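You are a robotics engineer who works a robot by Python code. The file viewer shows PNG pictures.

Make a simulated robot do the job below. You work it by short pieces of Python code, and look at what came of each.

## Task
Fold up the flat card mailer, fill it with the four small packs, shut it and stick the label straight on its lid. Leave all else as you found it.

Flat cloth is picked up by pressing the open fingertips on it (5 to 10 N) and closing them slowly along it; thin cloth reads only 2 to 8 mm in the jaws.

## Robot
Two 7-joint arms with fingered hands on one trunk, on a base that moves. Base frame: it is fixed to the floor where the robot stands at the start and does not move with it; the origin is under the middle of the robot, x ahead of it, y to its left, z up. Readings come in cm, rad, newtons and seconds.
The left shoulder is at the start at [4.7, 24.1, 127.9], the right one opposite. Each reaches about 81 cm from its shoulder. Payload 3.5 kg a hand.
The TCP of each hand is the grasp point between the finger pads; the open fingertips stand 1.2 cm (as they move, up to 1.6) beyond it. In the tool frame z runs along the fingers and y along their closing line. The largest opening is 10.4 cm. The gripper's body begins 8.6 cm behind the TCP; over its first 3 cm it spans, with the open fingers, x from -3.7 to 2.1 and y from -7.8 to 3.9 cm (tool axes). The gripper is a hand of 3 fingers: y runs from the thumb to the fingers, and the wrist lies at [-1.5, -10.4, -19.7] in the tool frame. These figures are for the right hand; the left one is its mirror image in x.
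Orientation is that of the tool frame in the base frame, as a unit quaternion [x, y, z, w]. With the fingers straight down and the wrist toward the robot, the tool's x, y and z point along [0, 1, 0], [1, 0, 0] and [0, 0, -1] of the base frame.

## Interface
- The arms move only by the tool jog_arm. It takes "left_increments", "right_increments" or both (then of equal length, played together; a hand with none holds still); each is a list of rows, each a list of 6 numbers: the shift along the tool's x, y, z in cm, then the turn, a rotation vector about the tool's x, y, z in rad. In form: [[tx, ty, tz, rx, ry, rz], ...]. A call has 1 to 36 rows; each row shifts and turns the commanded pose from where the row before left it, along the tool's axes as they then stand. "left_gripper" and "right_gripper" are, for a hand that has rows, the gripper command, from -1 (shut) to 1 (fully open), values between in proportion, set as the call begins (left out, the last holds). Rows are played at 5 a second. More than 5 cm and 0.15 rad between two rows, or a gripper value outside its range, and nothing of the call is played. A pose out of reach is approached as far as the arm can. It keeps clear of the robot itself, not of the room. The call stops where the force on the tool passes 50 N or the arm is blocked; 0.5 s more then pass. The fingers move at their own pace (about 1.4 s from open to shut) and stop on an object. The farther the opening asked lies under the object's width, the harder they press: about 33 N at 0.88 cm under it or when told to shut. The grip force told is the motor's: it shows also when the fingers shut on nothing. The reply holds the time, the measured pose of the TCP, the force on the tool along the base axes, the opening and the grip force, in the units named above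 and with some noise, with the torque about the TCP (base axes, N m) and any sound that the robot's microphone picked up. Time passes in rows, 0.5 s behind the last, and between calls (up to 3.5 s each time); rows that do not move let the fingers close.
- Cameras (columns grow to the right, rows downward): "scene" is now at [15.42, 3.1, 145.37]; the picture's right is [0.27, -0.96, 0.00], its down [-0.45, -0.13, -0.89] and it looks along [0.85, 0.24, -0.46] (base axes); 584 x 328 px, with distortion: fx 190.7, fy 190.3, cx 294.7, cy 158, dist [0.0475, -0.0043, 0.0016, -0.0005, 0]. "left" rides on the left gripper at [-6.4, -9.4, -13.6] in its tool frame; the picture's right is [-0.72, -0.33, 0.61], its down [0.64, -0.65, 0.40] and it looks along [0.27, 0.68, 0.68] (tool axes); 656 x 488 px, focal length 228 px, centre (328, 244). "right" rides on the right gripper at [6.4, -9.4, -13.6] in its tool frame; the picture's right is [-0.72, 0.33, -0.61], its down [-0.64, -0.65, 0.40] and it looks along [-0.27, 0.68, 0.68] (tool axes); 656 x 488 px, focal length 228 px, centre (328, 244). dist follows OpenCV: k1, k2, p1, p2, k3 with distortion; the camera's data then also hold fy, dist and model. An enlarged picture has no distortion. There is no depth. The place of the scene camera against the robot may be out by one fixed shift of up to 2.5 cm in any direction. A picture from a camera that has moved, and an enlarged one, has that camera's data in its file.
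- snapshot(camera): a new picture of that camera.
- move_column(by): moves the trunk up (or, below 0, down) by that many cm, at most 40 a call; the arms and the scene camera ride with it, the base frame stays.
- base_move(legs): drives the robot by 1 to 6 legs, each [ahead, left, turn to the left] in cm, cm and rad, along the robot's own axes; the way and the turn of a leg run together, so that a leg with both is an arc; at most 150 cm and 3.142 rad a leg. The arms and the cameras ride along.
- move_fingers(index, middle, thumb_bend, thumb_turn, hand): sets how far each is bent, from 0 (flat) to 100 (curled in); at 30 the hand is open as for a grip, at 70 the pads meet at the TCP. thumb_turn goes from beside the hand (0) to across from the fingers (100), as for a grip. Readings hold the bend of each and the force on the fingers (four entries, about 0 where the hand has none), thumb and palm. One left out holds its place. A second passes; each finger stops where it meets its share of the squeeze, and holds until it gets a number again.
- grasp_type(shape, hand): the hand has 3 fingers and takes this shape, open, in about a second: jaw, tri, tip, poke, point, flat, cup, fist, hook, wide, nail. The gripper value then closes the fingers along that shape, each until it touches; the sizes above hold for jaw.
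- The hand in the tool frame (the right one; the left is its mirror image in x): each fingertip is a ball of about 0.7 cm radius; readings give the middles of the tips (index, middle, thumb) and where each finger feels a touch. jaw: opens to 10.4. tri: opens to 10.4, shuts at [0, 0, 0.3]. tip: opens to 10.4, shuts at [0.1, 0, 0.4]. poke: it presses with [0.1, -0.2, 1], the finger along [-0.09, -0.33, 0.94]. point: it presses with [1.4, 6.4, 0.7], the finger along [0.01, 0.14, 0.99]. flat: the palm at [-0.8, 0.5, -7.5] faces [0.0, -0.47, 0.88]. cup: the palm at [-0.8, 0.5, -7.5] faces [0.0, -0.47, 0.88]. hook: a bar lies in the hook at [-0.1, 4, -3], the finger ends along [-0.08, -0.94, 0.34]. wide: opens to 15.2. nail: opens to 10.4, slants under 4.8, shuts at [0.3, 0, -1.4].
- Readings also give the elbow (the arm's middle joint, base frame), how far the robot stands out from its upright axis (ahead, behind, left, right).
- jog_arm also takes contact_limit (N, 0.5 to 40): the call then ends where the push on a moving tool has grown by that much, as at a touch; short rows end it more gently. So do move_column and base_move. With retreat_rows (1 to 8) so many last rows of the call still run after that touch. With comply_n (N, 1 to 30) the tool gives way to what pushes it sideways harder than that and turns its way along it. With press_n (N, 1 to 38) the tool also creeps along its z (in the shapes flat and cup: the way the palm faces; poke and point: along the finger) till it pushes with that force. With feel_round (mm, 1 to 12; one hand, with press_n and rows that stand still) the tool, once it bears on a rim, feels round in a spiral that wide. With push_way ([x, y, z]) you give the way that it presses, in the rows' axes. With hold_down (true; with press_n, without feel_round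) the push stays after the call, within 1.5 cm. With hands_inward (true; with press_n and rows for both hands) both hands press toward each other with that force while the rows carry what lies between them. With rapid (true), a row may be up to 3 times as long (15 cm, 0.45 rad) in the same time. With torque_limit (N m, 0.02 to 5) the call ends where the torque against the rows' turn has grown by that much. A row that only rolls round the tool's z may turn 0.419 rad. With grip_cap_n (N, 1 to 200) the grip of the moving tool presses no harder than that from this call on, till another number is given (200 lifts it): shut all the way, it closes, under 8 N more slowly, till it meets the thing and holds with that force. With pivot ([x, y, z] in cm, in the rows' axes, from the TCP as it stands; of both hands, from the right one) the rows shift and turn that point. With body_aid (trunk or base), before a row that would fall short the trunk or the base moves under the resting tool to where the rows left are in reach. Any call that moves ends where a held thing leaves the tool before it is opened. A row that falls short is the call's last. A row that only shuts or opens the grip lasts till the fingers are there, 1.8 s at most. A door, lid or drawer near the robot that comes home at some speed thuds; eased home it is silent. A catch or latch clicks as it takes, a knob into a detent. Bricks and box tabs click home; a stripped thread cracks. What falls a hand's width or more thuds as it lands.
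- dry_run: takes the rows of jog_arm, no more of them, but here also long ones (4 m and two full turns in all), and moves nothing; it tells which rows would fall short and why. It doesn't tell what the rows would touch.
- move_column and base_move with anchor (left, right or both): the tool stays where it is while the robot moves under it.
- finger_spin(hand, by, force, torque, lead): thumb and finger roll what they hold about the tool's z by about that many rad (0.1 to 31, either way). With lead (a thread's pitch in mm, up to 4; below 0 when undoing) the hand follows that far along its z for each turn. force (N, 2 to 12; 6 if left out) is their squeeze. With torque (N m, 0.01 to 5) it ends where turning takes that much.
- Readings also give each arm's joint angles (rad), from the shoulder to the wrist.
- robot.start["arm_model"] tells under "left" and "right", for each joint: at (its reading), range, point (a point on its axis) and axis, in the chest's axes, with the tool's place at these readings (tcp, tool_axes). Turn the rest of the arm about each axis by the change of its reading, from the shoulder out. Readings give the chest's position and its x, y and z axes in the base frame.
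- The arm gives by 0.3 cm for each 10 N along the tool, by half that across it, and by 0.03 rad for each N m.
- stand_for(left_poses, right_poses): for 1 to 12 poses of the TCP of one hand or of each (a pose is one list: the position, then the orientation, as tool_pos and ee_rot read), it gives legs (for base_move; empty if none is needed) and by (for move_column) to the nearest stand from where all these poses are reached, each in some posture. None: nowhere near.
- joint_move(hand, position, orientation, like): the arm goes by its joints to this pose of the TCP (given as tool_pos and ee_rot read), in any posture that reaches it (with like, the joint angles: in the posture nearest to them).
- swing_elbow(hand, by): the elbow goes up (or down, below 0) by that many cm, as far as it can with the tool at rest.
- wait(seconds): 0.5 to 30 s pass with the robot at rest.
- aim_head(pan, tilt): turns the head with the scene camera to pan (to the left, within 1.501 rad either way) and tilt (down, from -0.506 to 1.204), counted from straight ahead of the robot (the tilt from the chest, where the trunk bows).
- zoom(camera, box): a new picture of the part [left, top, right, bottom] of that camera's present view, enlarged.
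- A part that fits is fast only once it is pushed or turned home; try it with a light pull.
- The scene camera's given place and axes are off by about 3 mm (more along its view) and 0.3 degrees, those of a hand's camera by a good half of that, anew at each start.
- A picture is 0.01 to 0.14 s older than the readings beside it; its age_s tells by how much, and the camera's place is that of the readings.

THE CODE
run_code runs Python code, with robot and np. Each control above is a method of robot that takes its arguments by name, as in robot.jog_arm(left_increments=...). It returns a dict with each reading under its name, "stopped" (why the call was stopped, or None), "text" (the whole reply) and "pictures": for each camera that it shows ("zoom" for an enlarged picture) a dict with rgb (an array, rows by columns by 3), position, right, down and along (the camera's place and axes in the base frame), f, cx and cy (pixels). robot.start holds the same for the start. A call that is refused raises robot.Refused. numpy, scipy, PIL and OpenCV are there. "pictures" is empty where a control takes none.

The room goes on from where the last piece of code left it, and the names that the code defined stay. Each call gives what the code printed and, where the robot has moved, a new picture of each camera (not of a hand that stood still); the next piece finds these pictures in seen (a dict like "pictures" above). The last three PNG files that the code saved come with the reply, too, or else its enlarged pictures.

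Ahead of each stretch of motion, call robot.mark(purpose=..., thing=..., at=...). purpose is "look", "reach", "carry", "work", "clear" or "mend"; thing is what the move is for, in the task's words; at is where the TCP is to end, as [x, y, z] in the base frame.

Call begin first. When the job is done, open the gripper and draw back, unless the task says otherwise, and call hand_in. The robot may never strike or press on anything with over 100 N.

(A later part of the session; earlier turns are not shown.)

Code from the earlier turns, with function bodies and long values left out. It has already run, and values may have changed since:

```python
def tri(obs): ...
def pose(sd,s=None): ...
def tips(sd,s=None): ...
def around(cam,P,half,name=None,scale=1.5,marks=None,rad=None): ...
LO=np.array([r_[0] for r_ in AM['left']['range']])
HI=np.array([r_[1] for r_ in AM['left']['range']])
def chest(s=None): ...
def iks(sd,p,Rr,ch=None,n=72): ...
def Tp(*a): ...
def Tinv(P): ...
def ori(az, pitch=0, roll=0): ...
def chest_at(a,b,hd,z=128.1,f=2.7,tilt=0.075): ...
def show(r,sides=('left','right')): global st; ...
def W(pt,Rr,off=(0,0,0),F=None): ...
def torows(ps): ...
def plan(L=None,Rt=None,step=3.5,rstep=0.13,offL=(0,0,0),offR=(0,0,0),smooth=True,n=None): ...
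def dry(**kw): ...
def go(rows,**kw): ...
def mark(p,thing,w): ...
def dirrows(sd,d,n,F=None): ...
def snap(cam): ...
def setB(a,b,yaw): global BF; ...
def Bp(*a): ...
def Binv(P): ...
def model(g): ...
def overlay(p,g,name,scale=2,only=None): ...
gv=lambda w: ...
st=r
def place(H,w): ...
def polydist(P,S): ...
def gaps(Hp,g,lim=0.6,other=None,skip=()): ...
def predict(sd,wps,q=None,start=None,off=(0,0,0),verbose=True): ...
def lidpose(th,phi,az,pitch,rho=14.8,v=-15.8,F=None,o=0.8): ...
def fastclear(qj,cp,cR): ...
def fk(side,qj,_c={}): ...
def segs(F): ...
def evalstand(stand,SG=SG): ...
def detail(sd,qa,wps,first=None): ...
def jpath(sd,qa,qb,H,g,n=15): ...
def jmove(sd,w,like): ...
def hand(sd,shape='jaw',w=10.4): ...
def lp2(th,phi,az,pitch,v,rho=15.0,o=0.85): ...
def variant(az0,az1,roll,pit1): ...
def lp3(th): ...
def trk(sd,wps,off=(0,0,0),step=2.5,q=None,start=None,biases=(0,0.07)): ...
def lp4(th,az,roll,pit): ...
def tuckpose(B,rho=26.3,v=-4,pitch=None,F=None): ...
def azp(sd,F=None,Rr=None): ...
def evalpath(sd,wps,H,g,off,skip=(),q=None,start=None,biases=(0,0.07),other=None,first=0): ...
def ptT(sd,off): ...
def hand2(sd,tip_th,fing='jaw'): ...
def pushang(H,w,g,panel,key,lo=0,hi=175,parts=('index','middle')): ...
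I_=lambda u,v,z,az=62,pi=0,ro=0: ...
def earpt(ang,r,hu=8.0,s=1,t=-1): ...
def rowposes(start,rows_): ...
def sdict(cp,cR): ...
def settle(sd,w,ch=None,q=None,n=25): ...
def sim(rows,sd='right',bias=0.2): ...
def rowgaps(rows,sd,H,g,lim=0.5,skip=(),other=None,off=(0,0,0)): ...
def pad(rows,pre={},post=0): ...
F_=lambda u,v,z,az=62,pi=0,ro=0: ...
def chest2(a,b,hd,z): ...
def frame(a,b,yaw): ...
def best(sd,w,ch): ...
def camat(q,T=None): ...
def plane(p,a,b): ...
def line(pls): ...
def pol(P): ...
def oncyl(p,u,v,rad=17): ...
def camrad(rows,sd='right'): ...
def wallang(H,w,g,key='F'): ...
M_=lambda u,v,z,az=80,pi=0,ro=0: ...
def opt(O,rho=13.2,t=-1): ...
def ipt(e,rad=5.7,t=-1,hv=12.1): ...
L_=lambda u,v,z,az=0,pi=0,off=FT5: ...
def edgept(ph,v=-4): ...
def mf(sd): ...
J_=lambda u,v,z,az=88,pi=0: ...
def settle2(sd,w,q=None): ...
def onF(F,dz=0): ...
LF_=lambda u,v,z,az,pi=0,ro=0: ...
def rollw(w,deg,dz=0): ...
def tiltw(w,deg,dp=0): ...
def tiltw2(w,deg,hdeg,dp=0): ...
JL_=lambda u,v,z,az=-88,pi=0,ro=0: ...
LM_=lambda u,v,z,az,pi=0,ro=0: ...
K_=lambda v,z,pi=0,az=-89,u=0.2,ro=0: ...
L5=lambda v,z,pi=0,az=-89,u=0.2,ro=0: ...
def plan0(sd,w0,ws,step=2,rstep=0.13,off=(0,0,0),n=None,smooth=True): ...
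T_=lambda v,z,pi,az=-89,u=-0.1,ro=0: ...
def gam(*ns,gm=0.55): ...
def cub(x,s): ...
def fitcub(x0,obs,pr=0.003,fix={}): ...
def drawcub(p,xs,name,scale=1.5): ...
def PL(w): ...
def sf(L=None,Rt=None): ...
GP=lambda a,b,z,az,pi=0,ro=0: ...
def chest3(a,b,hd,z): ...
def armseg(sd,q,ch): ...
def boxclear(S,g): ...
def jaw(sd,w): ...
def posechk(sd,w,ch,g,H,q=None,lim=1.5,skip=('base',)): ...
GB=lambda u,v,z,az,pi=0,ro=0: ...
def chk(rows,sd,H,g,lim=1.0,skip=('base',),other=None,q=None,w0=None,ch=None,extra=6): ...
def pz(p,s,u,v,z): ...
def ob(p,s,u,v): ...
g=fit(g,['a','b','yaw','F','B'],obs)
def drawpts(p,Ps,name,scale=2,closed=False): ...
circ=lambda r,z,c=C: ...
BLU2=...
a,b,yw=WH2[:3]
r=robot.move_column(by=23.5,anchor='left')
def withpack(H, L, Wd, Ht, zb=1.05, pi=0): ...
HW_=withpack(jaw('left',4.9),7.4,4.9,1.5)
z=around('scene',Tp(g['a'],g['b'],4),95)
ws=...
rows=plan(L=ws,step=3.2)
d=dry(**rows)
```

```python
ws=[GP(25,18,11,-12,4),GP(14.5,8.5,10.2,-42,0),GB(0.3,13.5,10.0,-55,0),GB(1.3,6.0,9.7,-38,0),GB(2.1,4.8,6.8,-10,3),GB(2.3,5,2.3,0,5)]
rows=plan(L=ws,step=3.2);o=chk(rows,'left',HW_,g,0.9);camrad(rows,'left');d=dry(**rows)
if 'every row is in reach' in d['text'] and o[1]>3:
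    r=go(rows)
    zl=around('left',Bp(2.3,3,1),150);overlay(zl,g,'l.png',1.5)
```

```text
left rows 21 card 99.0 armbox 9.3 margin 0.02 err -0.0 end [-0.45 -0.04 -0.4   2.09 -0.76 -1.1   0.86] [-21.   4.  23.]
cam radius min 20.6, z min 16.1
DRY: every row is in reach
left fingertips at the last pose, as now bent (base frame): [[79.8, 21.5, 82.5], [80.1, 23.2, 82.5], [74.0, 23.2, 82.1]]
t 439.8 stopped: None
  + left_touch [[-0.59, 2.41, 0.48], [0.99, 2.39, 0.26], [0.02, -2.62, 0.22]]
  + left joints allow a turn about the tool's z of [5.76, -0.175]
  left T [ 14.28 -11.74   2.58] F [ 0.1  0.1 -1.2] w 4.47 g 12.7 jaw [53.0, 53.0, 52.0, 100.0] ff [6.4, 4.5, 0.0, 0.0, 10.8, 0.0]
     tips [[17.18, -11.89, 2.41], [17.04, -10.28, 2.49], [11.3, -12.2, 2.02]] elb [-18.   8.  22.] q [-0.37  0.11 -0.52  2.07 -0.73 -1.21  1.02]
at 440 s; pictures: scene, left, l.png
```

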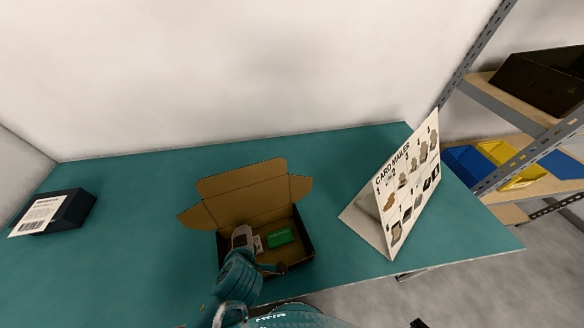

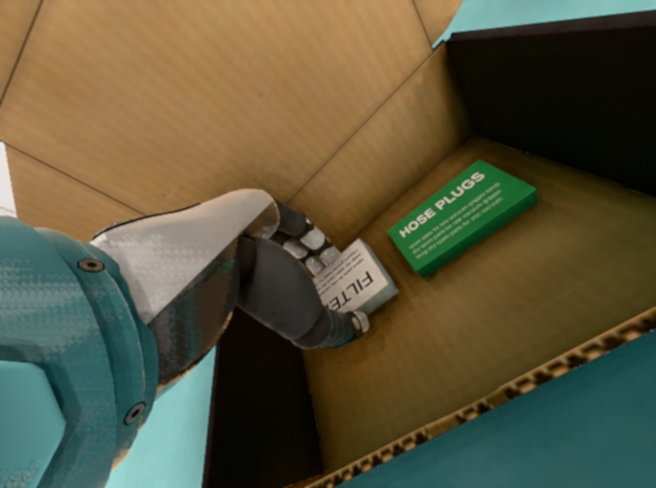

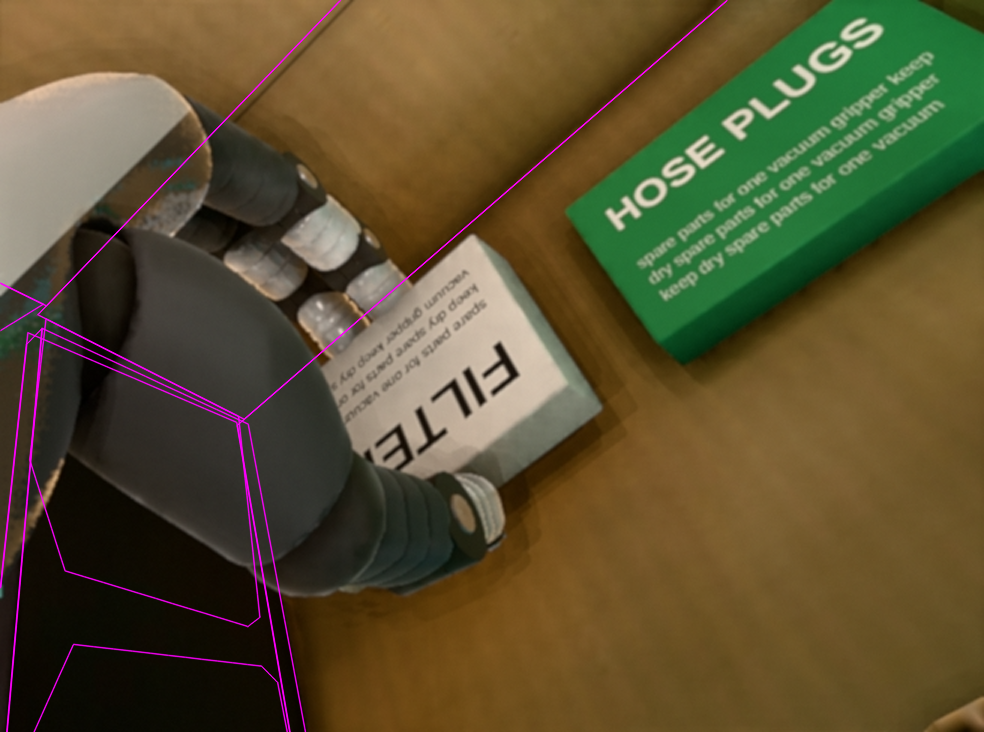

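```python
r=go({'left_increments':dirrows('left',[0.1,0,-1.1],3,BF)},contact_limit=2.5);print(Binv(tips('left')).round(2))
mark('clear','white pack (filters)',Bp(1,6,10))
r=go({'left_increments':dirrows('left',[-0.25,0,0.1],2,BF)},left_gripper=gv(5.5),grip_cap_n=200)
ch=chest()
for az,pi,ro in ((32,0,0),(32,3,0),(32,3,10),(32,2,15),(122,0,0),(122,0,-15)):
    w=GP(BLU2[0],BLU2[1],1,az,pi,ro);print(az,pi,ro,posechk('left',w,ch,g,jaw('left',10.4),q=np.array([0.3,0.9,0,1,0.7,-0.8,0.2])),Tinv(w[0]+w[1].apply([1.5,-10.4,-19.7])).round(0))
for ro in (0,10,15):
    print(posechk('left',GB(-3.2,4.4,1.3,-90,2,ro),ch,g,jaw('left',9.2),q=np.array([0.3,0.7,-0.5,1.8,1.2,-1,-1]),lim=0.6))
```

```text
t 441.1 stopped: stopped in row 3 (left hand): the force on the tool changed by as much as was asked; the commanded pose now lies on the row's line, as far along as the tool got
  + left_touch [[-0.57, 2.53, 0.41], [1.08, 2.53, 0.41], [0.05, -2.64, 0.27]]
  + left joints allow a turn about the tool's z of [5.76, -0.349]
  + stopped in row 3 (left hand) the force on the tool changed by as much as was asked; the commanded pose now lies on the row's line, as far along as the tool got
  left T [ 14.53 -11.59   1.75] F [-0.6  0.4  0.4] w 4.44 g 12.1 jaw [53.0, 53.0, 51.0, 100.0] ff [6.4, 5.4, 0.1, 0.0, 11.8, 0.0]
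     tips [[17.42, -11.74, 1.58], [17.29, -10.02, 1.64], [11.54, -12.04, 1.19]] elb [-16.   9.  22.] q [-0.33  0.18 -0.57  2.04 -0.7  -1.25  1.09]
[[ 5.27  4.43  1.58]
 [ 5.4   6.15  1.64]
 [-0.59  5.04  1.19]]
t 442.1 stopped: None
  + left joints allow a turn about the tool's z of [5.76, -0.349]
  left T [ 14.22 -11.59   1.8 ] F [-0.4  0.1 -0.4] w 5.3 g 0.1 jaw [49.0, 49.0, 50.0, 100.0] ff [0.0, 0.1, 0.0, 0.0, 0.2, 0.1]
     tips [[17.67, -11.6, 1.75], [17.42, -10.0, 1.7], [10.88, -12.12, 1.17]] elb [-15.  10.  22.] q [-0.3   0.23 -0.62  2.05 -0.7  -1.28  1.15]
32 0 0 ('d57 card99 m0.61 e0.0 box29.5', array([-7., 26., 31.]), []) [ 4. 50. 21.]
32 3 0 ('d57 card99 m0.66 e0.0 box29.5', array([-8., 25., 30.]), []) [ 3. 50. 20.]
32 3 10 ('d55 card99 m0.70 e0.0 box30.7', array([-11.,  26.,  31.]), []) [ 5. 47. 20.]
32 2 15 ('d54 card99 m0.62 e0.0 box30.8', array([-12.,  27.,  33.]), []) [ 6. 45. 20.]
122 0 0 ('d57 card99 m0.54 e0.0 box24.5', array([ 1., 24., 31.]), []) [17. 45. 21.]
122 0 -15 ('d54 card99 m0.89 e0.0 box19.3', array([-0., 18., 26.]), []) [13. 42. 20.]
('d35 card99 m0.44 e0.0 box5.9', array([ 2., 23., 31.]), [('thumb', 'IL', 0.6)])
('d33 card99 m0.38 e0.0 box9.2', array([-1., 23., 29.]), [('thumb', 'IL', 0.6)])
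('d33 card99 m0.37 e0.0 box8.9', array([-3., 23., 29.]), [('thumb', 'IL', 0.6)])
at 442 s; pictures: scene, left
```

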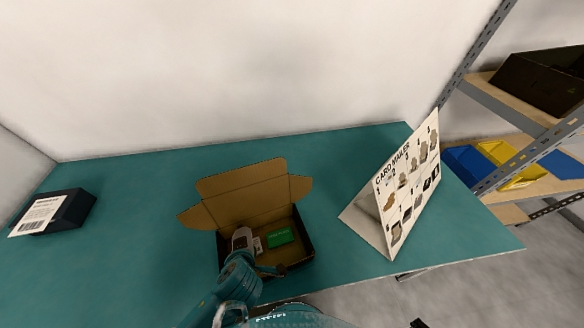

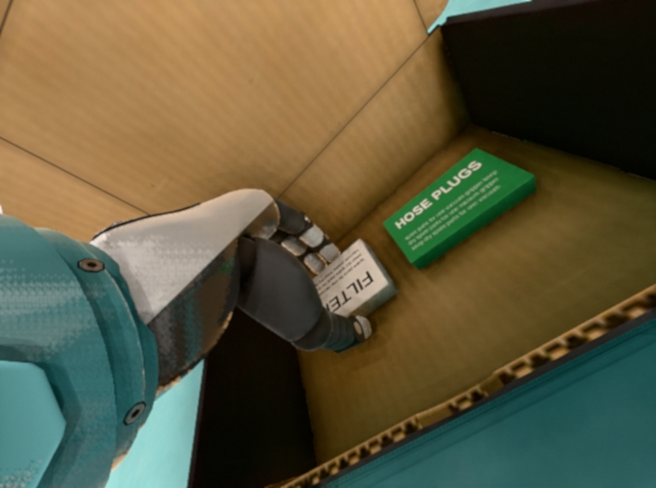

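```python
a,b,yw=BLU2[:3];wB=GP(a,b,1.15,yw,1,9);hovB=GP(a,b-0.1,3.6,yw,1,9)
ws=[GB(1.8,4.9,4.5,-3,4),GB(1.2,5.8,8.3,-30,1),GB(0.3,12.5,9.9,-52,0),GP(13,10,10.5,-38,0,3),GP(13,30,10.5,0,0,6),GP(13,49,7.5,27,1,9),hovB]
rows=plan(L=ws,step=3.8);o=chk(rows,'left',jaw('left',5.5),g,0.4);d=dry(**rows)
ps=rowposes(pose('left'),rows['left_increments']);k=next(i for i,w in enumerate(ps) if Tinv(w[0])[1]>6)+1;print(k,len(ps))
if 'every row is in reach' in d['text']:
    mark('reach','blue pack (suction cups)',wB)
    r=go({'left_increments':rows['left_increments'][:k]})
    r=go({'left_increments':rows['left_increments'][k:]},left_gripper=1)
    ZB2=around('left',Tp(a,b,1),130);drawcub(ZB2,[BLU2],'b.png')
```

```text
left rows 24 card 99.0 armbox 11.8 margin 0.00 err -1.3 end [-0.47  0.71  0.94  1.02  0.92 -0.68 -0.34] [-12.  26.  31.]
DRY: every row is in reach
left fingertips at the last pose, as now bent (base frame): [[101.1, 85.3, 83.5], [100.7, 86.9, 83.8], [94.2, 84.3, 83.6]]
11 24
t 444.9 stopped: None
  + left joints allow a turn about the tool's z of [2.793, -0.524]
  left T [12.61  7.7  10.7 ] F [-0.1  0.5  1.1] w 5.35 g 0.1 jaw [49.0, 49.0, 50.0, 100.0] ff [0.0, 0.1, 0.1, 0.0, 0.1, 0.1]
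     tips [[14.93, 5.18, 10.34], [15.93, 6.44, 10.34], [9.8, 10.03, 10.35]] elb [-13.  32.  44.] q [-1.18  1.06  0.42  2.4   0.51 -0.54  0.34]
t 448.0 stopped: None
  + left joints allow a turn about the tool's z of [0.524, -1.92]
  left T [12.88 54.13  3.9 ] F [0.1 0.3 0.4] w 9.9 g 0.0 jaw [32.0, 30.0, 32.0, 97.0] ff [0.0, 0.1, 0.0, 0.0, 0.0, 0.1]
     tips [[18.13, 56.79, 3.7], [17.18, 58.24, 3.79], [7.74, 50.89, 3.64]] elb [-12.  27.  32.] q [-0.51  0.72  0.91  1.03  0.94 -0.66 -0.3 ]
at 448 s; pictures: scene, left, b.png
```

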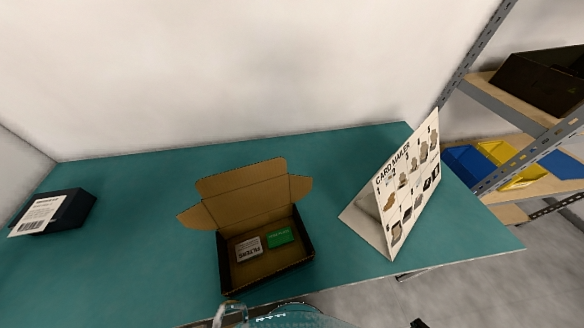

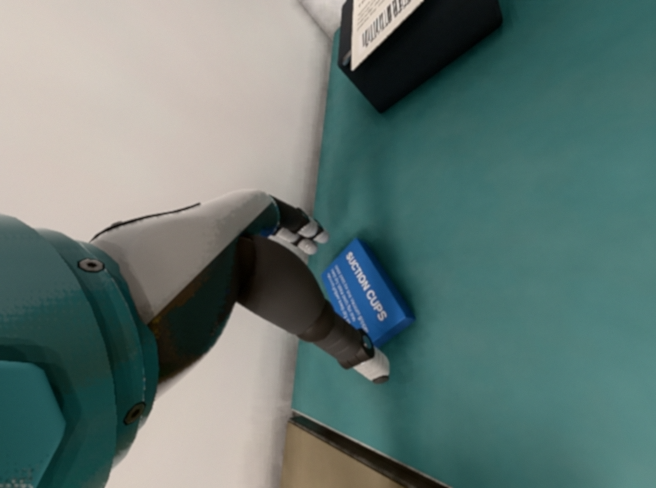

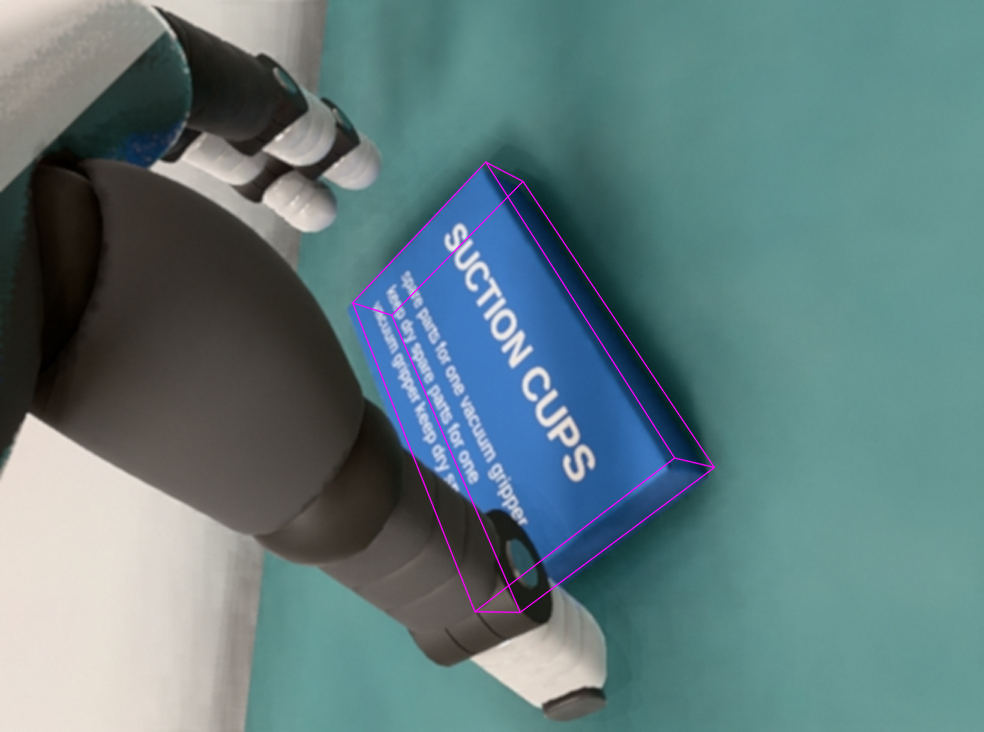

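```python
ZLAB3=around('left',Tp(33,46.3,6),70,'lab.png')
r=go(plan(L=[wB],n=3),contact_limit=5)
r=go({'left_increments':[[0]*6]*4},left_gripper=gv(7.3),grip_cap_n=12)
ZB2=around('left',Tp(a,b,1),130);drawcub(ZB2,[BLU2],'b.png')
HB_=withpack(jaw('left',8.4),5.4,8.4,1.5,1.15)
wpB=GB(-3.2,4.5,2.4,-90,1,9)
ws=[GP(13,53.6,4.2,30,1,9),GP(12.5,44,9.5,12,1,9),GP(11.5,24,10.6,-30,1,9),GP(10,4,10.4,-70,1,9),GB(-2.8,5.0,10,-90,1,9),GB(-3.1,4.4,6.5,-90,1,9),wpB]
rows=plan(L=ws,step=3.6);o=chk(rows,'left',HB_,g,0.6);camrad(rows,'left');d=dry(**rows)
```

```text
t 449.6 stopped: None
  + left joints allow a turn about the tool's z of [0.349, -1.745]
  left T [13.31 54.24  1.46] F [-0.2  0.3  0. ] w 9.9 g 0.2 jaw [32.0, 30.0, 32.0, 97.0] ff [0.1, 0.1, 0.1, 0.1, 0.0, 0.1]
     tips [[18.58, 56.84, 1.28], [17.65, 58.31, 1.36], [8.13, 51.07, 1.18]] elb [-10.  26.  31.] q [-0.43  0.73  0.86  0.89  1.   -0.59 -0.42]
t 451.1 stopped: None
  + left_mean force [0.16, 0.28, -0.04]
  + left_touch [[-0.58, 4.36, 0.27], [1.15, 4.19, 0.44], [0.1, -4.11, 0.42]]
  + right_mean force [0.1, -0.08, 0.1]
  + left joints allow a turn about the tool's z of [0.349, -1.745]
  left T [13.31 54.24  1.46] F [-0.9 -0.  -1.3] w 8.25 g 11.6 jaw [39.0, 39.0, 39.0, 98.0] ff [6.0, 3.7, 0.0, 0.0, 9.8, 0.0]
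     tips [[17.67, 56.32, 1.09], [16.79, 57.78, 1.3], [9.31, 51.78, 1.08]] elb [-10.  26.  31.] q [-0.43  0.73  0.86  0.89  1.   -0.59 -0.42]
left rows 22 card 99.0 armbox 9.2 margin 0.05 err -0.0 end [ 0.05  0.88 -0.98  2.18  0.32 -0.73 -0.06] [-1. 24. 29.]
cam radius min 22.7, z min 15.7
DRY: every row is in reach
left fingertips at the last pose, as now bent (base frame): [[69.8, 18.6, 82.2], [71.5, 18.3, 82.5], [72.2, 27.8, 82.3]]
at 451 s; pictures: scene, left, lab.png, b.png
```

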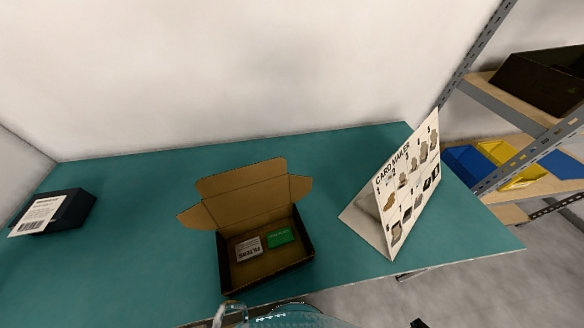

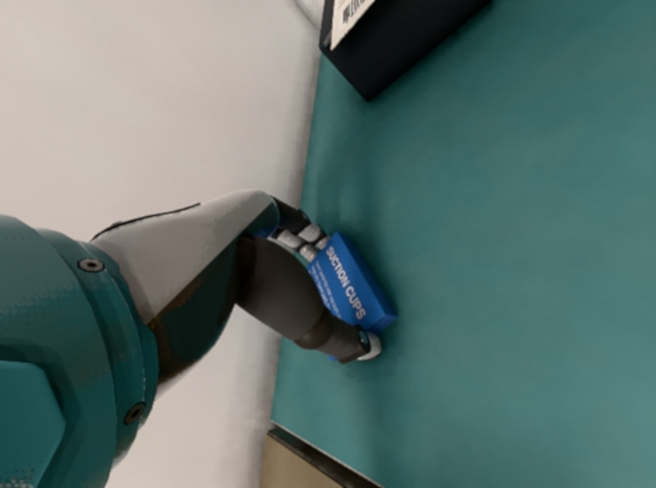

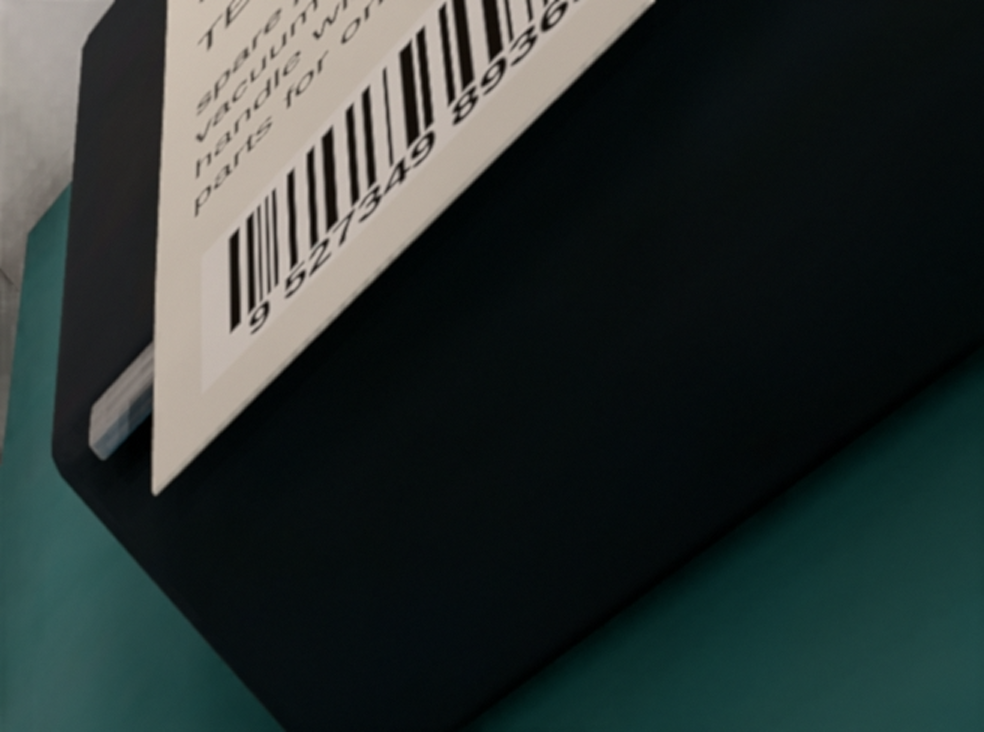

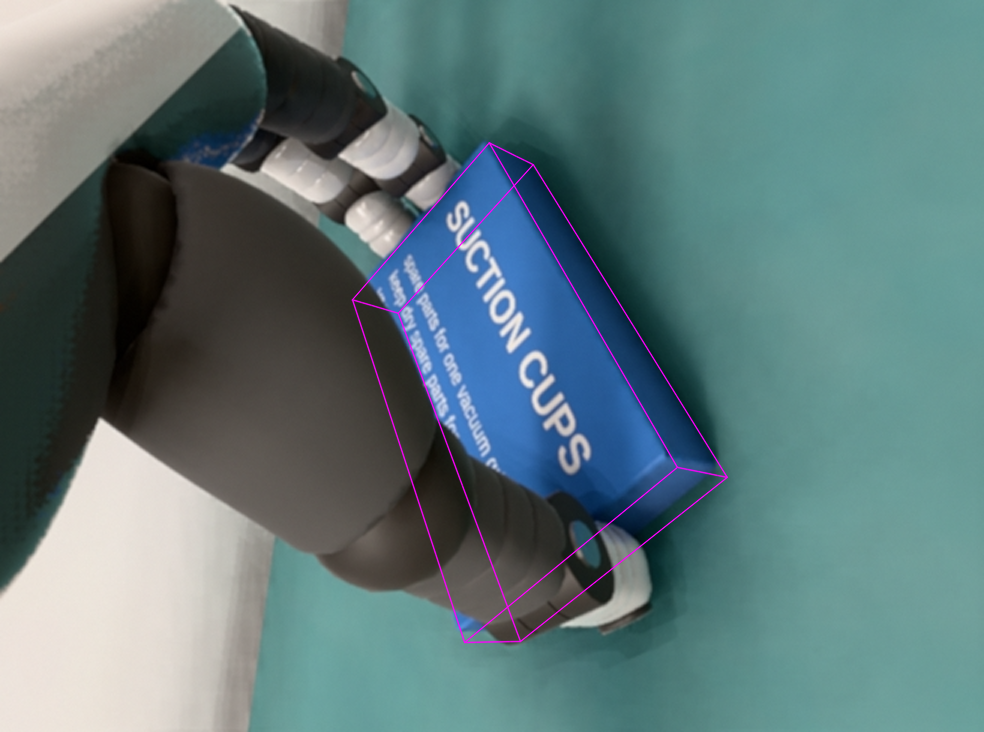

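```python
ws[-1]=GB(-3.2,4.4,3.4,-90,1,9)
rows=plan(L=ws,step=3.6)
mark('carry','blue pack (suction cups)',GB(-3.2,4.4,1.4,-90,1,9))
r=go(rows)
z=around('scene',Tp(g['a'],g['b'],3),75);overlay(z,g,'s.png',1.6)
zl=snap('left');overlay(zl,g,'l.png',1.5)
```

```text
t 456.3 stopped: None
  + left_touch [[-0.71, 4.31, 0.34], [1.07, 4.28, 0.4], [-0.09, -4.2, 0.39]]
  + left joints allow a turn about the tool's z of [4.014, -0.524]
  left T [  8.94 -12.93   3.64] F [-1.   1.  -0.4] w 8.22 g 11.7 jaw [39.0, 39.0, 39.0, 98.0] ff [6.3, 3.5, 0.0, 0.0, 9.9, 0.1]
     tips [[9.14, -17.66, 3.22], [10.8, -17.53, 3.47], [8.18, -8.26, 3.24]] elb [-16.  14.  24.] q [-0.42  0.32 -0.27  2.21  0.53 -1.09 -0.89]
at 456 s; pictures: scene, left, s.png, l.png
```

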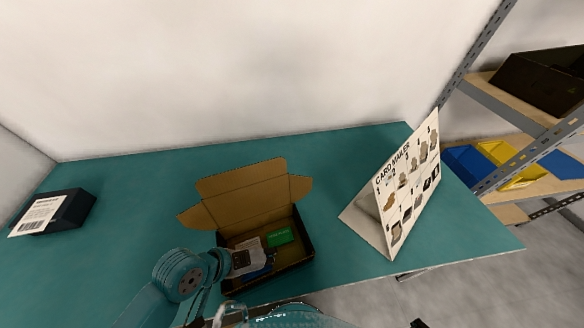

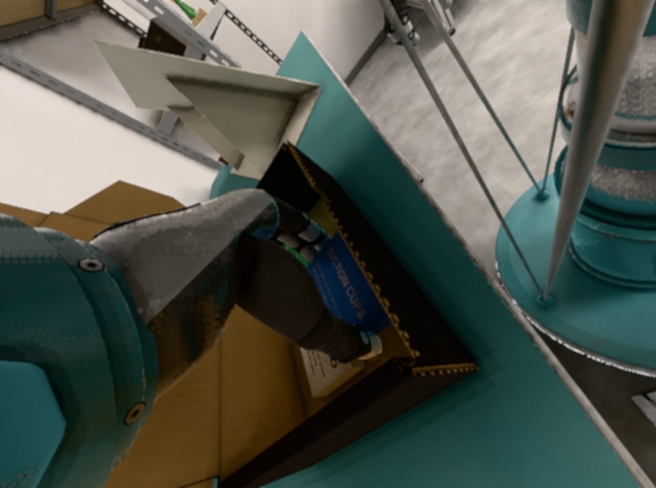

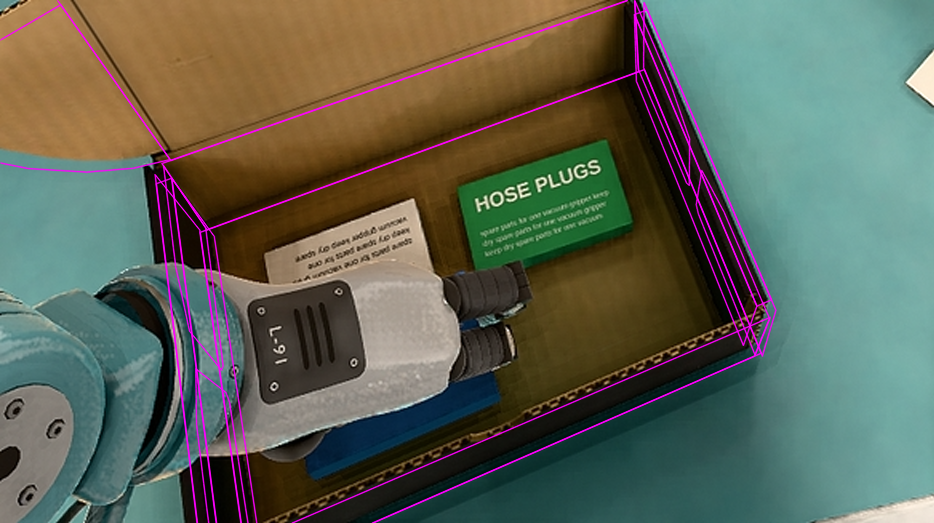

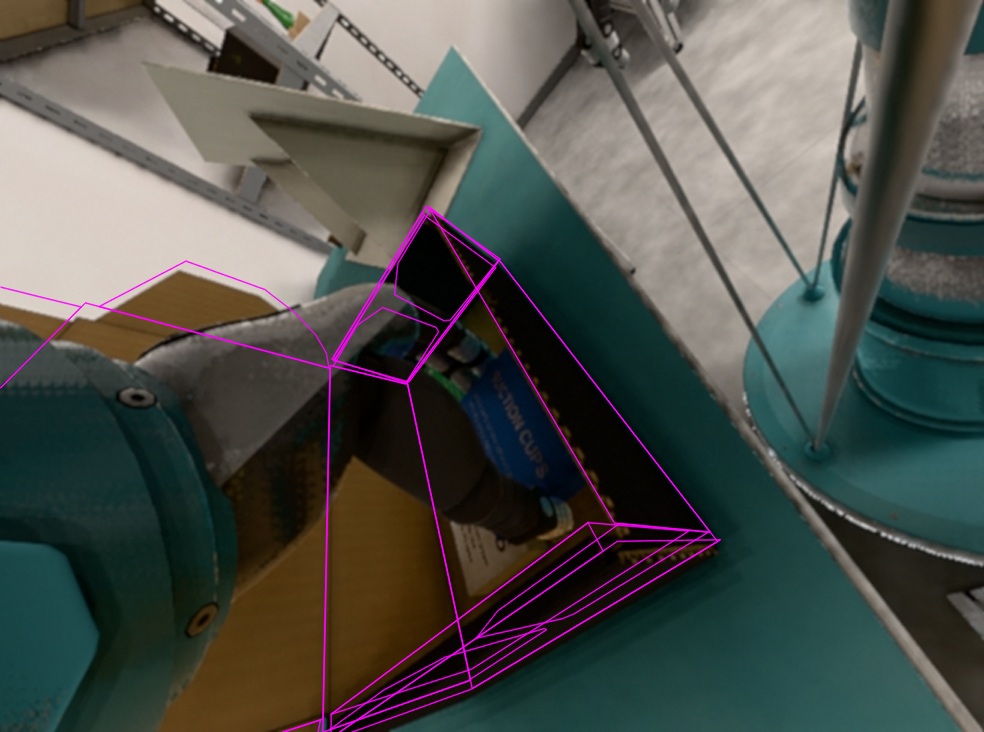

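```python
r=go({'left_increments':dirrows('left',[0.1,0,-2.2],5,BF)},contact_limit=2.5);print(Binv(tips('left')).round(2))
mark('clear','blue pack (suction cups)',Bp(-2,8,10))
r=go({'left_increments':[[0]*6]*2},left_gripper=gv(9.4),grip_cap_n=200)
def chest3(a,b,hd,z):
    t=np.interp(z,[107.2,128.1,134.1,141.8],[0.262,0.075,0.0435,0.0196]);return chest_at(a,b,hd,z,36*np.sin(t),t)
def keyposes(F):
    Q=lambda u,v,z,az,pi=0,ro=0:W([u,v,z],ori(az,pi,ro),[0,0,0.35],F)
    return [('right','orange',GP(35.9,-17.3,0.9,55,0,-12),9),('right','po',Q(-3.2,-4.8,1.1,90,0,-12),7.9),('right','fl0',Q(9.8,-15.4,12.7,105,40),0),('right','fl1',Q(7,-6.9,12.7,62,40),0),('right','pinch',Q(-3,-11.85,3,88,0,-10),1),('right','block',Q(9,-6,2,75,45),0),
     ('left','pinch',Q(-1,11.85,3,-90),1),('left','fl0',Q(9.8,15.4,12.7,-105,40),0),('left','fl1',Q(7,6.9,12.7,-62,40),0),('left','tk0',Q(8.8,0,27.5,0,15),0.5),('left','tk1',Q(3.8,0,21.6,0,70),0.5),('left','cl0',Q(9,0,25,0,-10),3.8),('left','cl1',Q(-3.5,0,14.3,0,20),3.8),('left','cl2',Q(-4,0,8.5,0,0),3.8),('left','lab',Q(-4,0,10,0,55),0)]
g3={**g,'a':14,'b':5,'yaw':3};F3=frame(14,5,3)
for st_ in ((-18.7,-19,8,133),(-18.7,-19,20,136),(-27,-17,10,134)):
    ch=chest3(*st_);print(st_)
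    for sd,nm,w,wd in keyposes(F3):
        sol,d=iks(sd,*w,ch,n=24)
        if not sol: print('   ',sd,nm,'X%.0f'%d);continue
        sol=[x for x in sol if abs(x[0][2])<2.0 and x[0][1]<1.6] or sol
        q=min(sol,key=lambda x:((x[0]-(LO+HI)/2)**2).sum())[0];cam=place(jaw(sd,wd),w)['cam'][0]
        print('   ',sd,nm,'d%.0f m%.2f'%(d,np.minimum(q-LO,HI-q).min()),'card %.0f'%fastclear(q,*ch) if sd=='right' else '','camr %.0f'%np.hypot(cam[0]-st_[0],cam[1]-st_[1]),q.round(1))
```

```text
t 457.8 stopped: stopped in row 5 (left hand): the force on the tool changed by as much as was asked; the commanded pose now lies on the row's line, as far along as the tool got
  + left_touch [[-0.6, 4.24, 0.22], [1.1, 4.23, 0.38], [0.02, -4.29, 0.35]]
  + left joints allow a turn about the tool's z of [4.363, -0.524]
  + stopped in row 5 (left hand) the force on the tool changed by as much as was asked; the commanded pose now lies on the row's line, as far along as the tool got
  left T [  9.02 -13.05   2.33] F [ 1.1 -0.   0.4] w 8.07 g 12.0 jaw [39.0, 39.0, 39.0, 99.0] ff [6.1, 3.4, 0.0, 0.0, 9.4, 0.0]
     tips [[9.22, -17.74, 1.79], [10.85, -17.51, 2.25], [8.39, -8.51, 1.98]] elb [-17.  14.  24.] q [-0.42  0.3  -0.27  2.16  0.54 -1.05 -0.92]
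[[-3.76 -0.24  1.79]
 [-2.11 -0.26  2.25]
 [-3.16  9.01  1.98]]
t 459.5 stopped: None
  + left_mean force [-0.04, 0.05, -0.08]
  + right_mean force [-0.24, -0.09, 0.05]
  + left joints allow a turn about the tool's z of [4.363, -0.524]
  left T [  9.04 -13.04   2.32] F [-0.6  0.2 -0.8] w 9.63 g 0.0 jaw [33.0, 34.0, 33.0, 98.0] ff [0.0, 0.0, 0.0, 0.0, 0.1, 0.0]
     tips [[9.31, -18.42, 1.82], [11.05, -18.19, 2.16], [8.22, -7.59, 1.95]] elb [-17.  14.  24.] q [-0.42  0.31 -0.27  2.16  0.54 -1.05 -0.92]
(-18.7, -19, 8, 133)
    right orange d54 m0.49 card 7 camr 41 [ 0.6  0.1 -0.8  1.   0.4 -0.7 -0.3]
    right po d49 m0.34 card 16 camr 22 [ 0.4 -0.1 -1.1  1.3  0.4 -0.9 -0.5]
    right fl0 d56 m0.64 card 6 camr 43 [ 0.9  0.2 -1.3  0.8 -0.7  1.1  1.2]
    right fl1 d46 m0.65 card 10 camr 27 [ 0.4  0.3 -1.1  1.5  0.4 -0.2  0. ]
    right pinch d44 m0.58 card 13 camr 21 [ 0.4  0.2 -1.1  1.6  0.5 -0.9 -0.4]
    right block d58 m0.27 card 14 camr 32 [ 0.6 -0.1 -1.   0.4 -0.4  0.8  0.7]
    left pinch d49 m1.03  camr 51 [ 0.7  1.  -1.2  1.4 -1.2  1.   1.4]
    left fl0 X67
    left fl1 d50 m1.10  camr 49 [ 0.6  1.  -1.2  1.3 -0.1  0.9  1. ]
    left tk0 d27 m0.14  camr 33 [ 0.4  0.6 -0.5  2.4  0.2 -1.5  0.7]
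    left tk1 d37 m0.54  camr 26 [-0.5  0.2 -0.2  2.   0.4  0.5 -0.4]
    left cl0 d35 m0.20  camr 39 [ 0.7  0.5 -0.6  2.1  0.6 -1.8  0.7]
    left cl1 d26 m0.11  camr 22 [-0.6  0.2 -0.2  2.4 -0.2 -0.8  0.3]
    left cl2 d30 m0.26  camr 25 [-0.3  0.4 -0.3  2.3 -0.  -1.2  0.5]
    left lab d40 m0.51  camr 19 [-0.6  0.2 -0.2  1.8  0.4  0.5 -0.3]
(-18.7, -19, 20, 136)
    right orange d52 m0.71 card 5 camr 41 [ 0.5  0.3 -0.7  1.1  0.4 -0.7 -0.1]
    right po d49 m0.50 card 13 camr 22 [ 0.4  0.1 -1.1  1.4  0.3 -0.8 -0.3]
    right fl0 d54 m0.91 card 8 camr 43 [ 0.8  0.5 -1.3  1.  -0.5  1.   1.1]
    right fl1 d45 m0.70 card 11 camr 27 [ 0.2  0.3 -0.8  1.6  0.6 -0.1 -0.3]
    right pinch d44 m0.73 card 10 camr 21 [ 0.3  0.3 -1.1  1.6  0.4 -0.8 -0.3]
    right block d58 m0.43 card 13 camr 32 [ 0.5  0.  -0.8  0.5 -0.5  0.8  0.6]
    left pinch d54 m0.89  camr 51 [ 1.   0.6 -1.6  0.9 -1.   1.   1.2]
    left fl0 X73
    left fl1 d56 m0.76  camr 49 [ 0.7  0.6 -1.   0.8 -0.6  1.2  1.1]
    left tk0 d33 m0.39  camr 33 [ 0.5  0.4 -0.7  2.1  0.2 -1.4  0.6]
    left tk1 d42 m0.51  camr 26 [-0.3  0.1 -0.3  1.7  0.   0.5 -0. ]
    left cl0 d41 m0.32  camr 39 [ 0.7  0.3 -0.7  1.8  0.5 -1.7  0.5]
    left cl1 d32 m0.32  camr 22 [-0.3  0.4 -0.5  2.2 -0.2 -0.8  0.4]
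    left cl2 d36 m0.50  camr 25 [ 0.   0.5 -0.7  2.   0.  -1.1  0.6]
    left lab d44 m0.54  camr 19 [-0.5  0.1 -0.3  1.6 -0.   0.5  0. ]
(-27, -17, 10, 134)
    right orange X60
    right po d52 m0.37 card 21 camr 29 [ 0.5 -0.  -1.   1.1  0.7 -0.8 -0.7]
    right fl0 X62
    right fl1 d50 m0.72 card 12 camr 35 [ 0.7  0.3 -1.3  1.3  0.3  0.1  0.5]
    right pinch d48 m0.61 card 17 camr 29 [ 0.5  0.2 -1.   1.4  0.7 -0.9 -0.6]
    right block X63
    left pinch d55 m0.83  camr 54 [ 0.9  0.6 -1.3  0.9 -1.1  1.1  1.3]
    left fl0 X73
    left fl1 d56 m0.74  camr 52 [ 0.8  0.6 -1.1  0.8 -0.5  1.1  1.1]
    left tk0 d36 m0.52  camr 39 [ 0.5  0.3 -0.5  2.   0.1 -1.4  0.4]
    left tk1 d42 m0.51  camr 31 [-0.2  0.1 -0.3  1.7  0.5  0.4 -0.4]
    left cl0 d44 m0.27  camr 45 [ 0.8  0.2 -0.5  1.6  0.3 -1.7  0.4]
    left cl1 d32 m0.35  camr 27 [-0.1  0.4 -0.5  2.2 -0.2 -0.9  0.6]
    left cl2 d37 m0.55  camr 31 [ 0.   0.3 -0.5  2.   0.  -1.2  0.5]
    left lab d44 m0.52  camr 24 [-0.4  0.1 -0.3  1.6  0.5  0.4 -0.4]
at 460 s; pictures: scene, left
```

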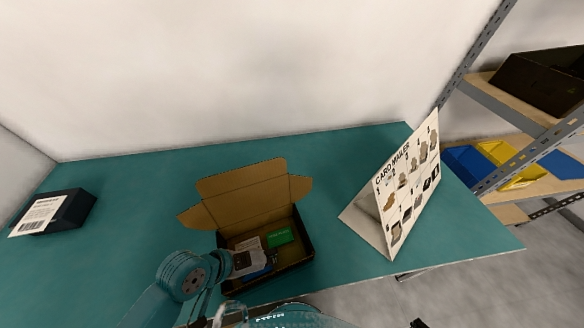

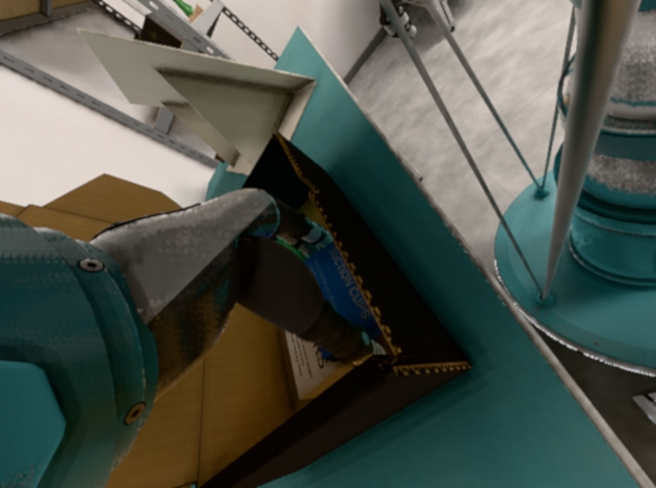

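```python
ws=[GB(-3.1,4.3,6,-90,1,8),GB(-2.6,5.4,9.6,-90,1,6),GB(-1.2,10.6,9.9,-90,0,3),GB(-0.6,12.0,7,-90,0,0),GB(-0.5,12.0,4.0,-90,0,0)]
rows=plan(L=ws,step=2.6);o=chk(rows,'left',jaw('left',9.6),g,0.3);d=dry(**rows)
ps=rowposes(pose('left'),rows['left_increments']);k=next(i for i,w in enumerate(ps) if Binv(w[0])[1]>10.4)+1;print(k,len(ps))
if 'every row is in reach' in d['text']:
    mark('reach','mailer left wall',ws[-1])
    r=go({'left_increments':rows['left_increments'][:k]})
    r=go({'left_increments':rows['left_increments'][k:]},left_gripper=gv(3.0))
    z=around('scene',Tp(g['a'],g['b'],3),75);overlay(z,g,'s.png',1.6)
    zl=around('left',Bp(-4,10,4),150);overlay(zl,g,'l.png',1.5)
```

```text
left rows 8 card 99.0 armbox 5.5 margin 0.12 err -0.0 end [ 0.15  1.18 -1.    2.16  0.85 -0.53 -0.26] [ 2. 28. 37.]
DRY: every row is in reach
left fingertips at the last pose, as now bent (base frame): [[73.9, 24.8, 83.9], [75.5, 24.5, 83.9], [76.5, 35.4, 84.0]]
6 8
t 461.2 stopped: None
  + left joints allow a turn about the tool's z of [4.189, -0.873]
  left T [10.26 -5.62  9.29] F [0.2 0.8 0.3] w 9.63 g 0.1 jaw [33.0, 34.0, 33.0, 98.0] ff [0.0, 0.0, 0.0, 0.1, 0.1, 0.0]
     tips [[10.47, -11.0, 8.81], [12.24, -10.77, 8.92], [9.39, -0.16, 8.97]] elb [-14.  19.  25.] q [-0.42  0.48  0.02  2.34  0.9  -1.33 -0.85]
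t 462.1 stopped: None
  + left_touch [[-0.2, 4.15, 1.19], None, None]
  + left joints allow a turn about the tool's z of [4.189, -0.873]
  left T [10.36 -5.33  4.61] F [-1.1 -2.1  4. ] w 5.61 g 0.0 jaw [45.0, 53.0, 46.0, 100.0] ff [3.9, 0.1, 0.0, 0.0, 0.1, 0.0]
     tips [[10.36, -9.3, 4.24], [12.01, -8.06, 4.23], [9.84, -1.92, 4.24]] elb [-14.  19.  25.] q [-0.41  0.47 -0.02  2.16  0.93 -1.22 -0.97]
at 463 s; pictures: scene, left, s.png, l.png
```

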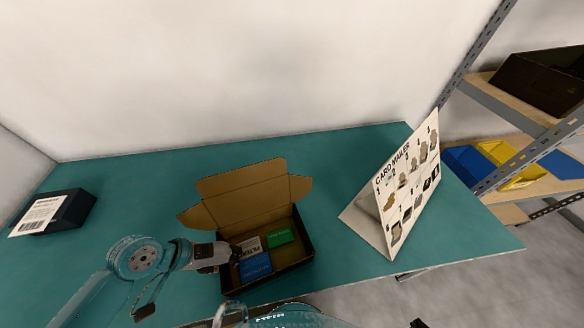

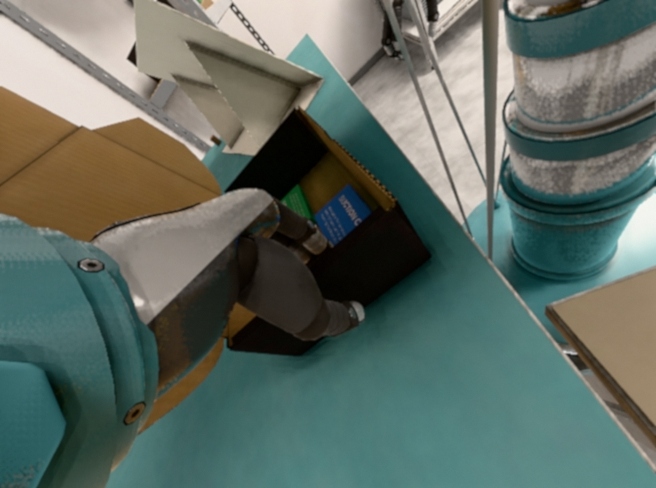

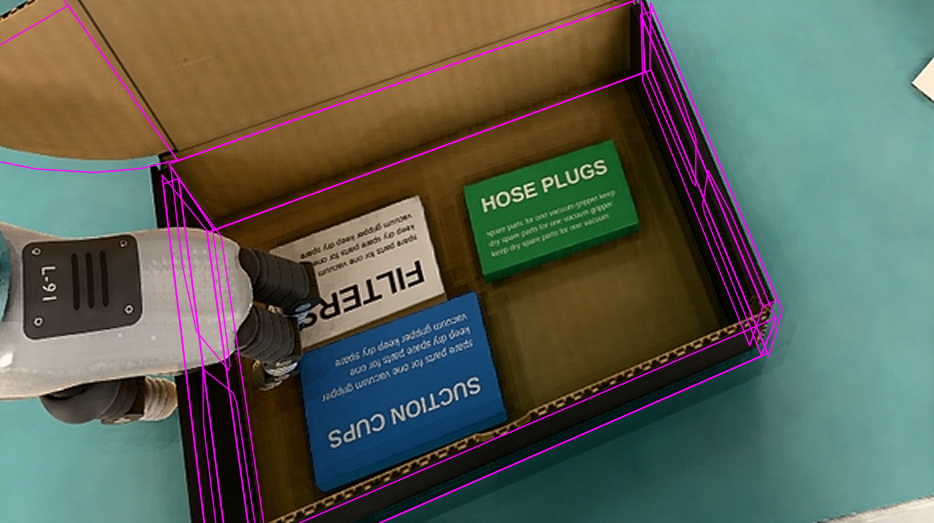

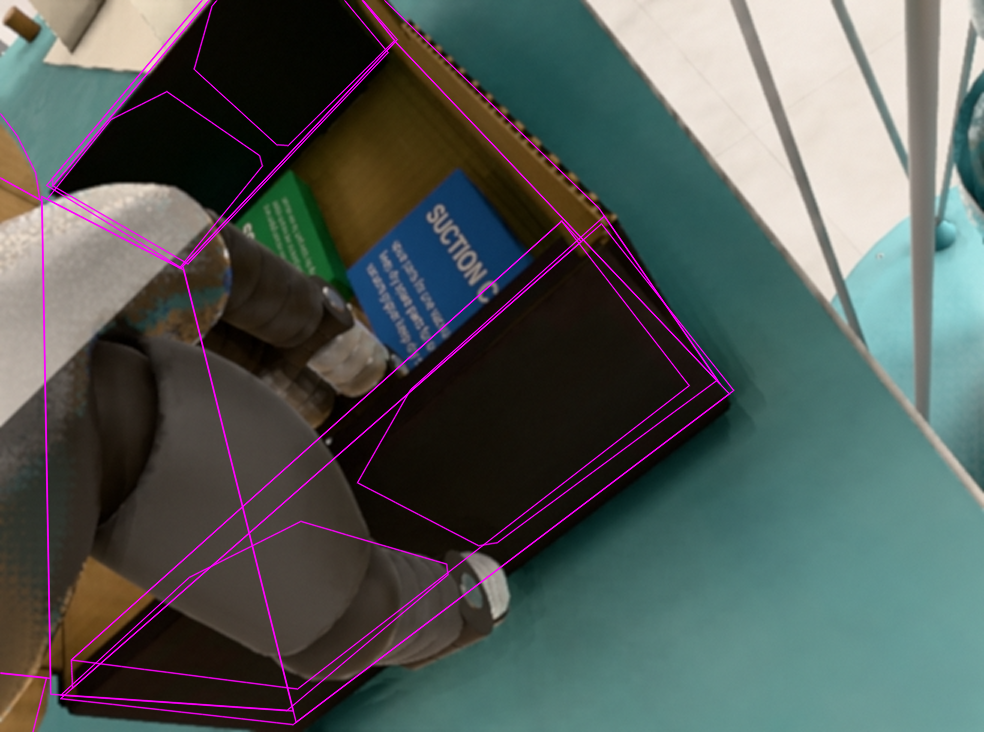

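```python
z2=around('scene',Bp(-1,4,2),28,'s.png',1.6)
P,e=tri([ob(z,1.6,474,293),ob(zl,1.5,346,272)]);print('blue rear right top',Binv(P),e)
P,e=tri([ob(z,1.6,499,401),ob(zl,1.5,457,172)]);print('blue front right top',Binv(P),e)
for nm,(u,v,zz) in dict(wh_rr=(418,196,1.8),wh_fr=(444,288,1.8),gr_fl=(483,262,1.47),gr_rl=(465,185,1.47),base_rl=(208,226,0.25)).items(): print(nm,Binv(Tp(pz(z,1.6,u,v,zz))).round(2))
print(Binv(tips('left')).round(2))
```

```text
blue rear right top [-0.73  0.17  1.8 ] [0.18, 0.18]
blue front right top [-5.83  0.42  1.84] [0.38, 0.38]
wh_rr [4.93 1.57 1.8 ]
wh_fr [0.19 1.48 1.8 ]
gr_fl [ 0.77 -0.62  1.47]
gr_rl [ 4.73 -0.8   1.47]
base_rl [ 7.95 12.05  0.25]
[[-1.34  7.93  4.24]
 [ 0.48  8.9   4.23]
 [-0.72 15.31  4.24]]
at 463 s; pictures: s.png
```

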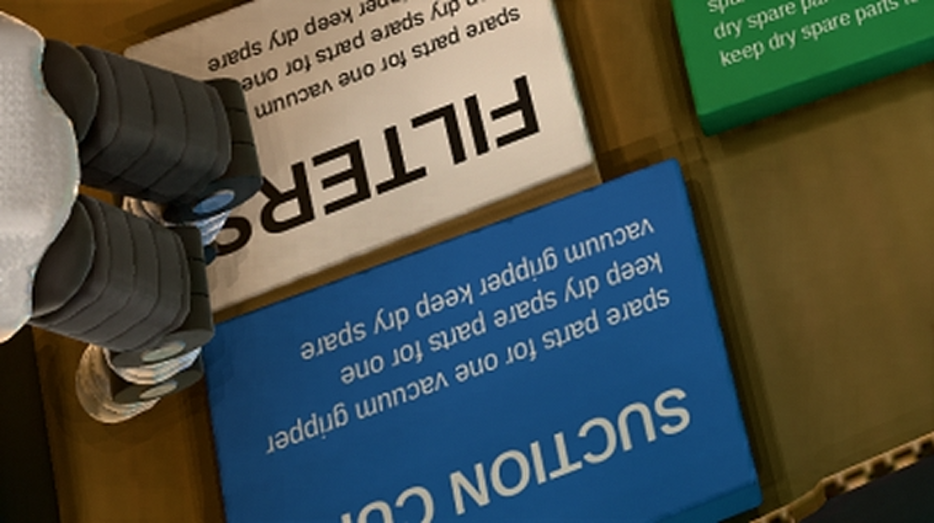

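```python
r=go({'left_increments':dirrows('left',[0,0.15,-0.2],2,BF)+[[0]*6]*3},left_gripper=-1,grip_cap_n=20);print(Binv(tips('left')).round(2),mf('left'))
g3={**g,'a':17,'b':5.7,'yaw':3}
w0=pose('left');F0=BF
def carryw(w,F0,F1): Q=F1[1]*F0[1].inv();return (F1[0]+Q.apply(w[0]-F0[0]),Q*w[1])
fs=[0.03,0.1,0.2,0.32,0.44,0.56,0.68,0.8,0.9,0.97,1.0]
ws=[carryw(w0,F0,frame(*[g[k]+f*(g3[k]-g[k]) for k in ('a','b','yaw')])) for f in fs]
rows={'left_increments':np.array(torows([w0]+ws)).tolist()};d=dry(**rows)
if 'every row is in reach' in d['text'] and st['left_gripper_width']<1.6:
    mark('carry','mailer',ws[-1])
    r=go(rows)
    z=around('scene',Tp(g3['a'],g3['b'],5),95);overlay(z,g3,'s.png',1.6)
```

```text
t 464.3 stopped: None
  + left_mean force [-0.1, -0.52, 0.48]
  + left_touch [[-1.09, 0.33, 0.35], [1.14, 0.3, 0.28], [-0.27, -0.56, 0.37]]
  + right_mean force [0.06, -0.07, -0.33]
  + left joints allow a turn about the tool's z of [4.189, -0.873]
  left T [10.57 -4.96  4.14] F [ 1.3  0.2 -0.2] w 0.35 g 20.3 jaw [69.0, 70.0, 68.0, 100.0] ff [15.9, 5.4, 0.0, 0.0, 21.4, 0.0]
     tips [[9.56, -5.81, 3.67], [11.79, -5.56, 3.9], [10.14, -3.9, 3.82]] elb [-14.  19.  25.] q [-0.42  0.47 -0.02  2.15  0.93 -1.21 -0.98]
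[[-1.59 11.5   3.67]
 [ 0.65 11.41  3.9 ]
 [-0.72 13.29  3.82]] [-0.   -0.53  0.48]
DRY: every row is in reach
left fingertips at the last pose, as now bent (base frame): [[86.9, 49.5, 83.6], [88.8, 48.8, 83.7], [88.2, 51.0, 83.7]]
t 466.9 stopped: None
  + left_touch [[-0.33, 0.28, 0.42], [1.05, 0.39, 0.37], [-0.08, -0.64, 0.23]]
  + left joints allow a turn about the tool's z of [2.269, -1.745]
  left T [15.77 17.97  4.01] F [ 1.6 -0.9  0.4] w 0.18 g 19.5 jaw [69.0, 69.0, 68.0, 100.0] ff [13.7, 6.4, 0.0, 0.0, 20.2, 0.1]
     tips [[15.38, 17.26, 3.52], [16.91, 17.23, 3.62], [15.59, 18.96, 3.67]] elb [-10.  27.  32.] q [-0.46  0.79  0.38  1.59  1.55 -1.36 -1.65]
at 467 s; pictures: scene, left, s.png
```

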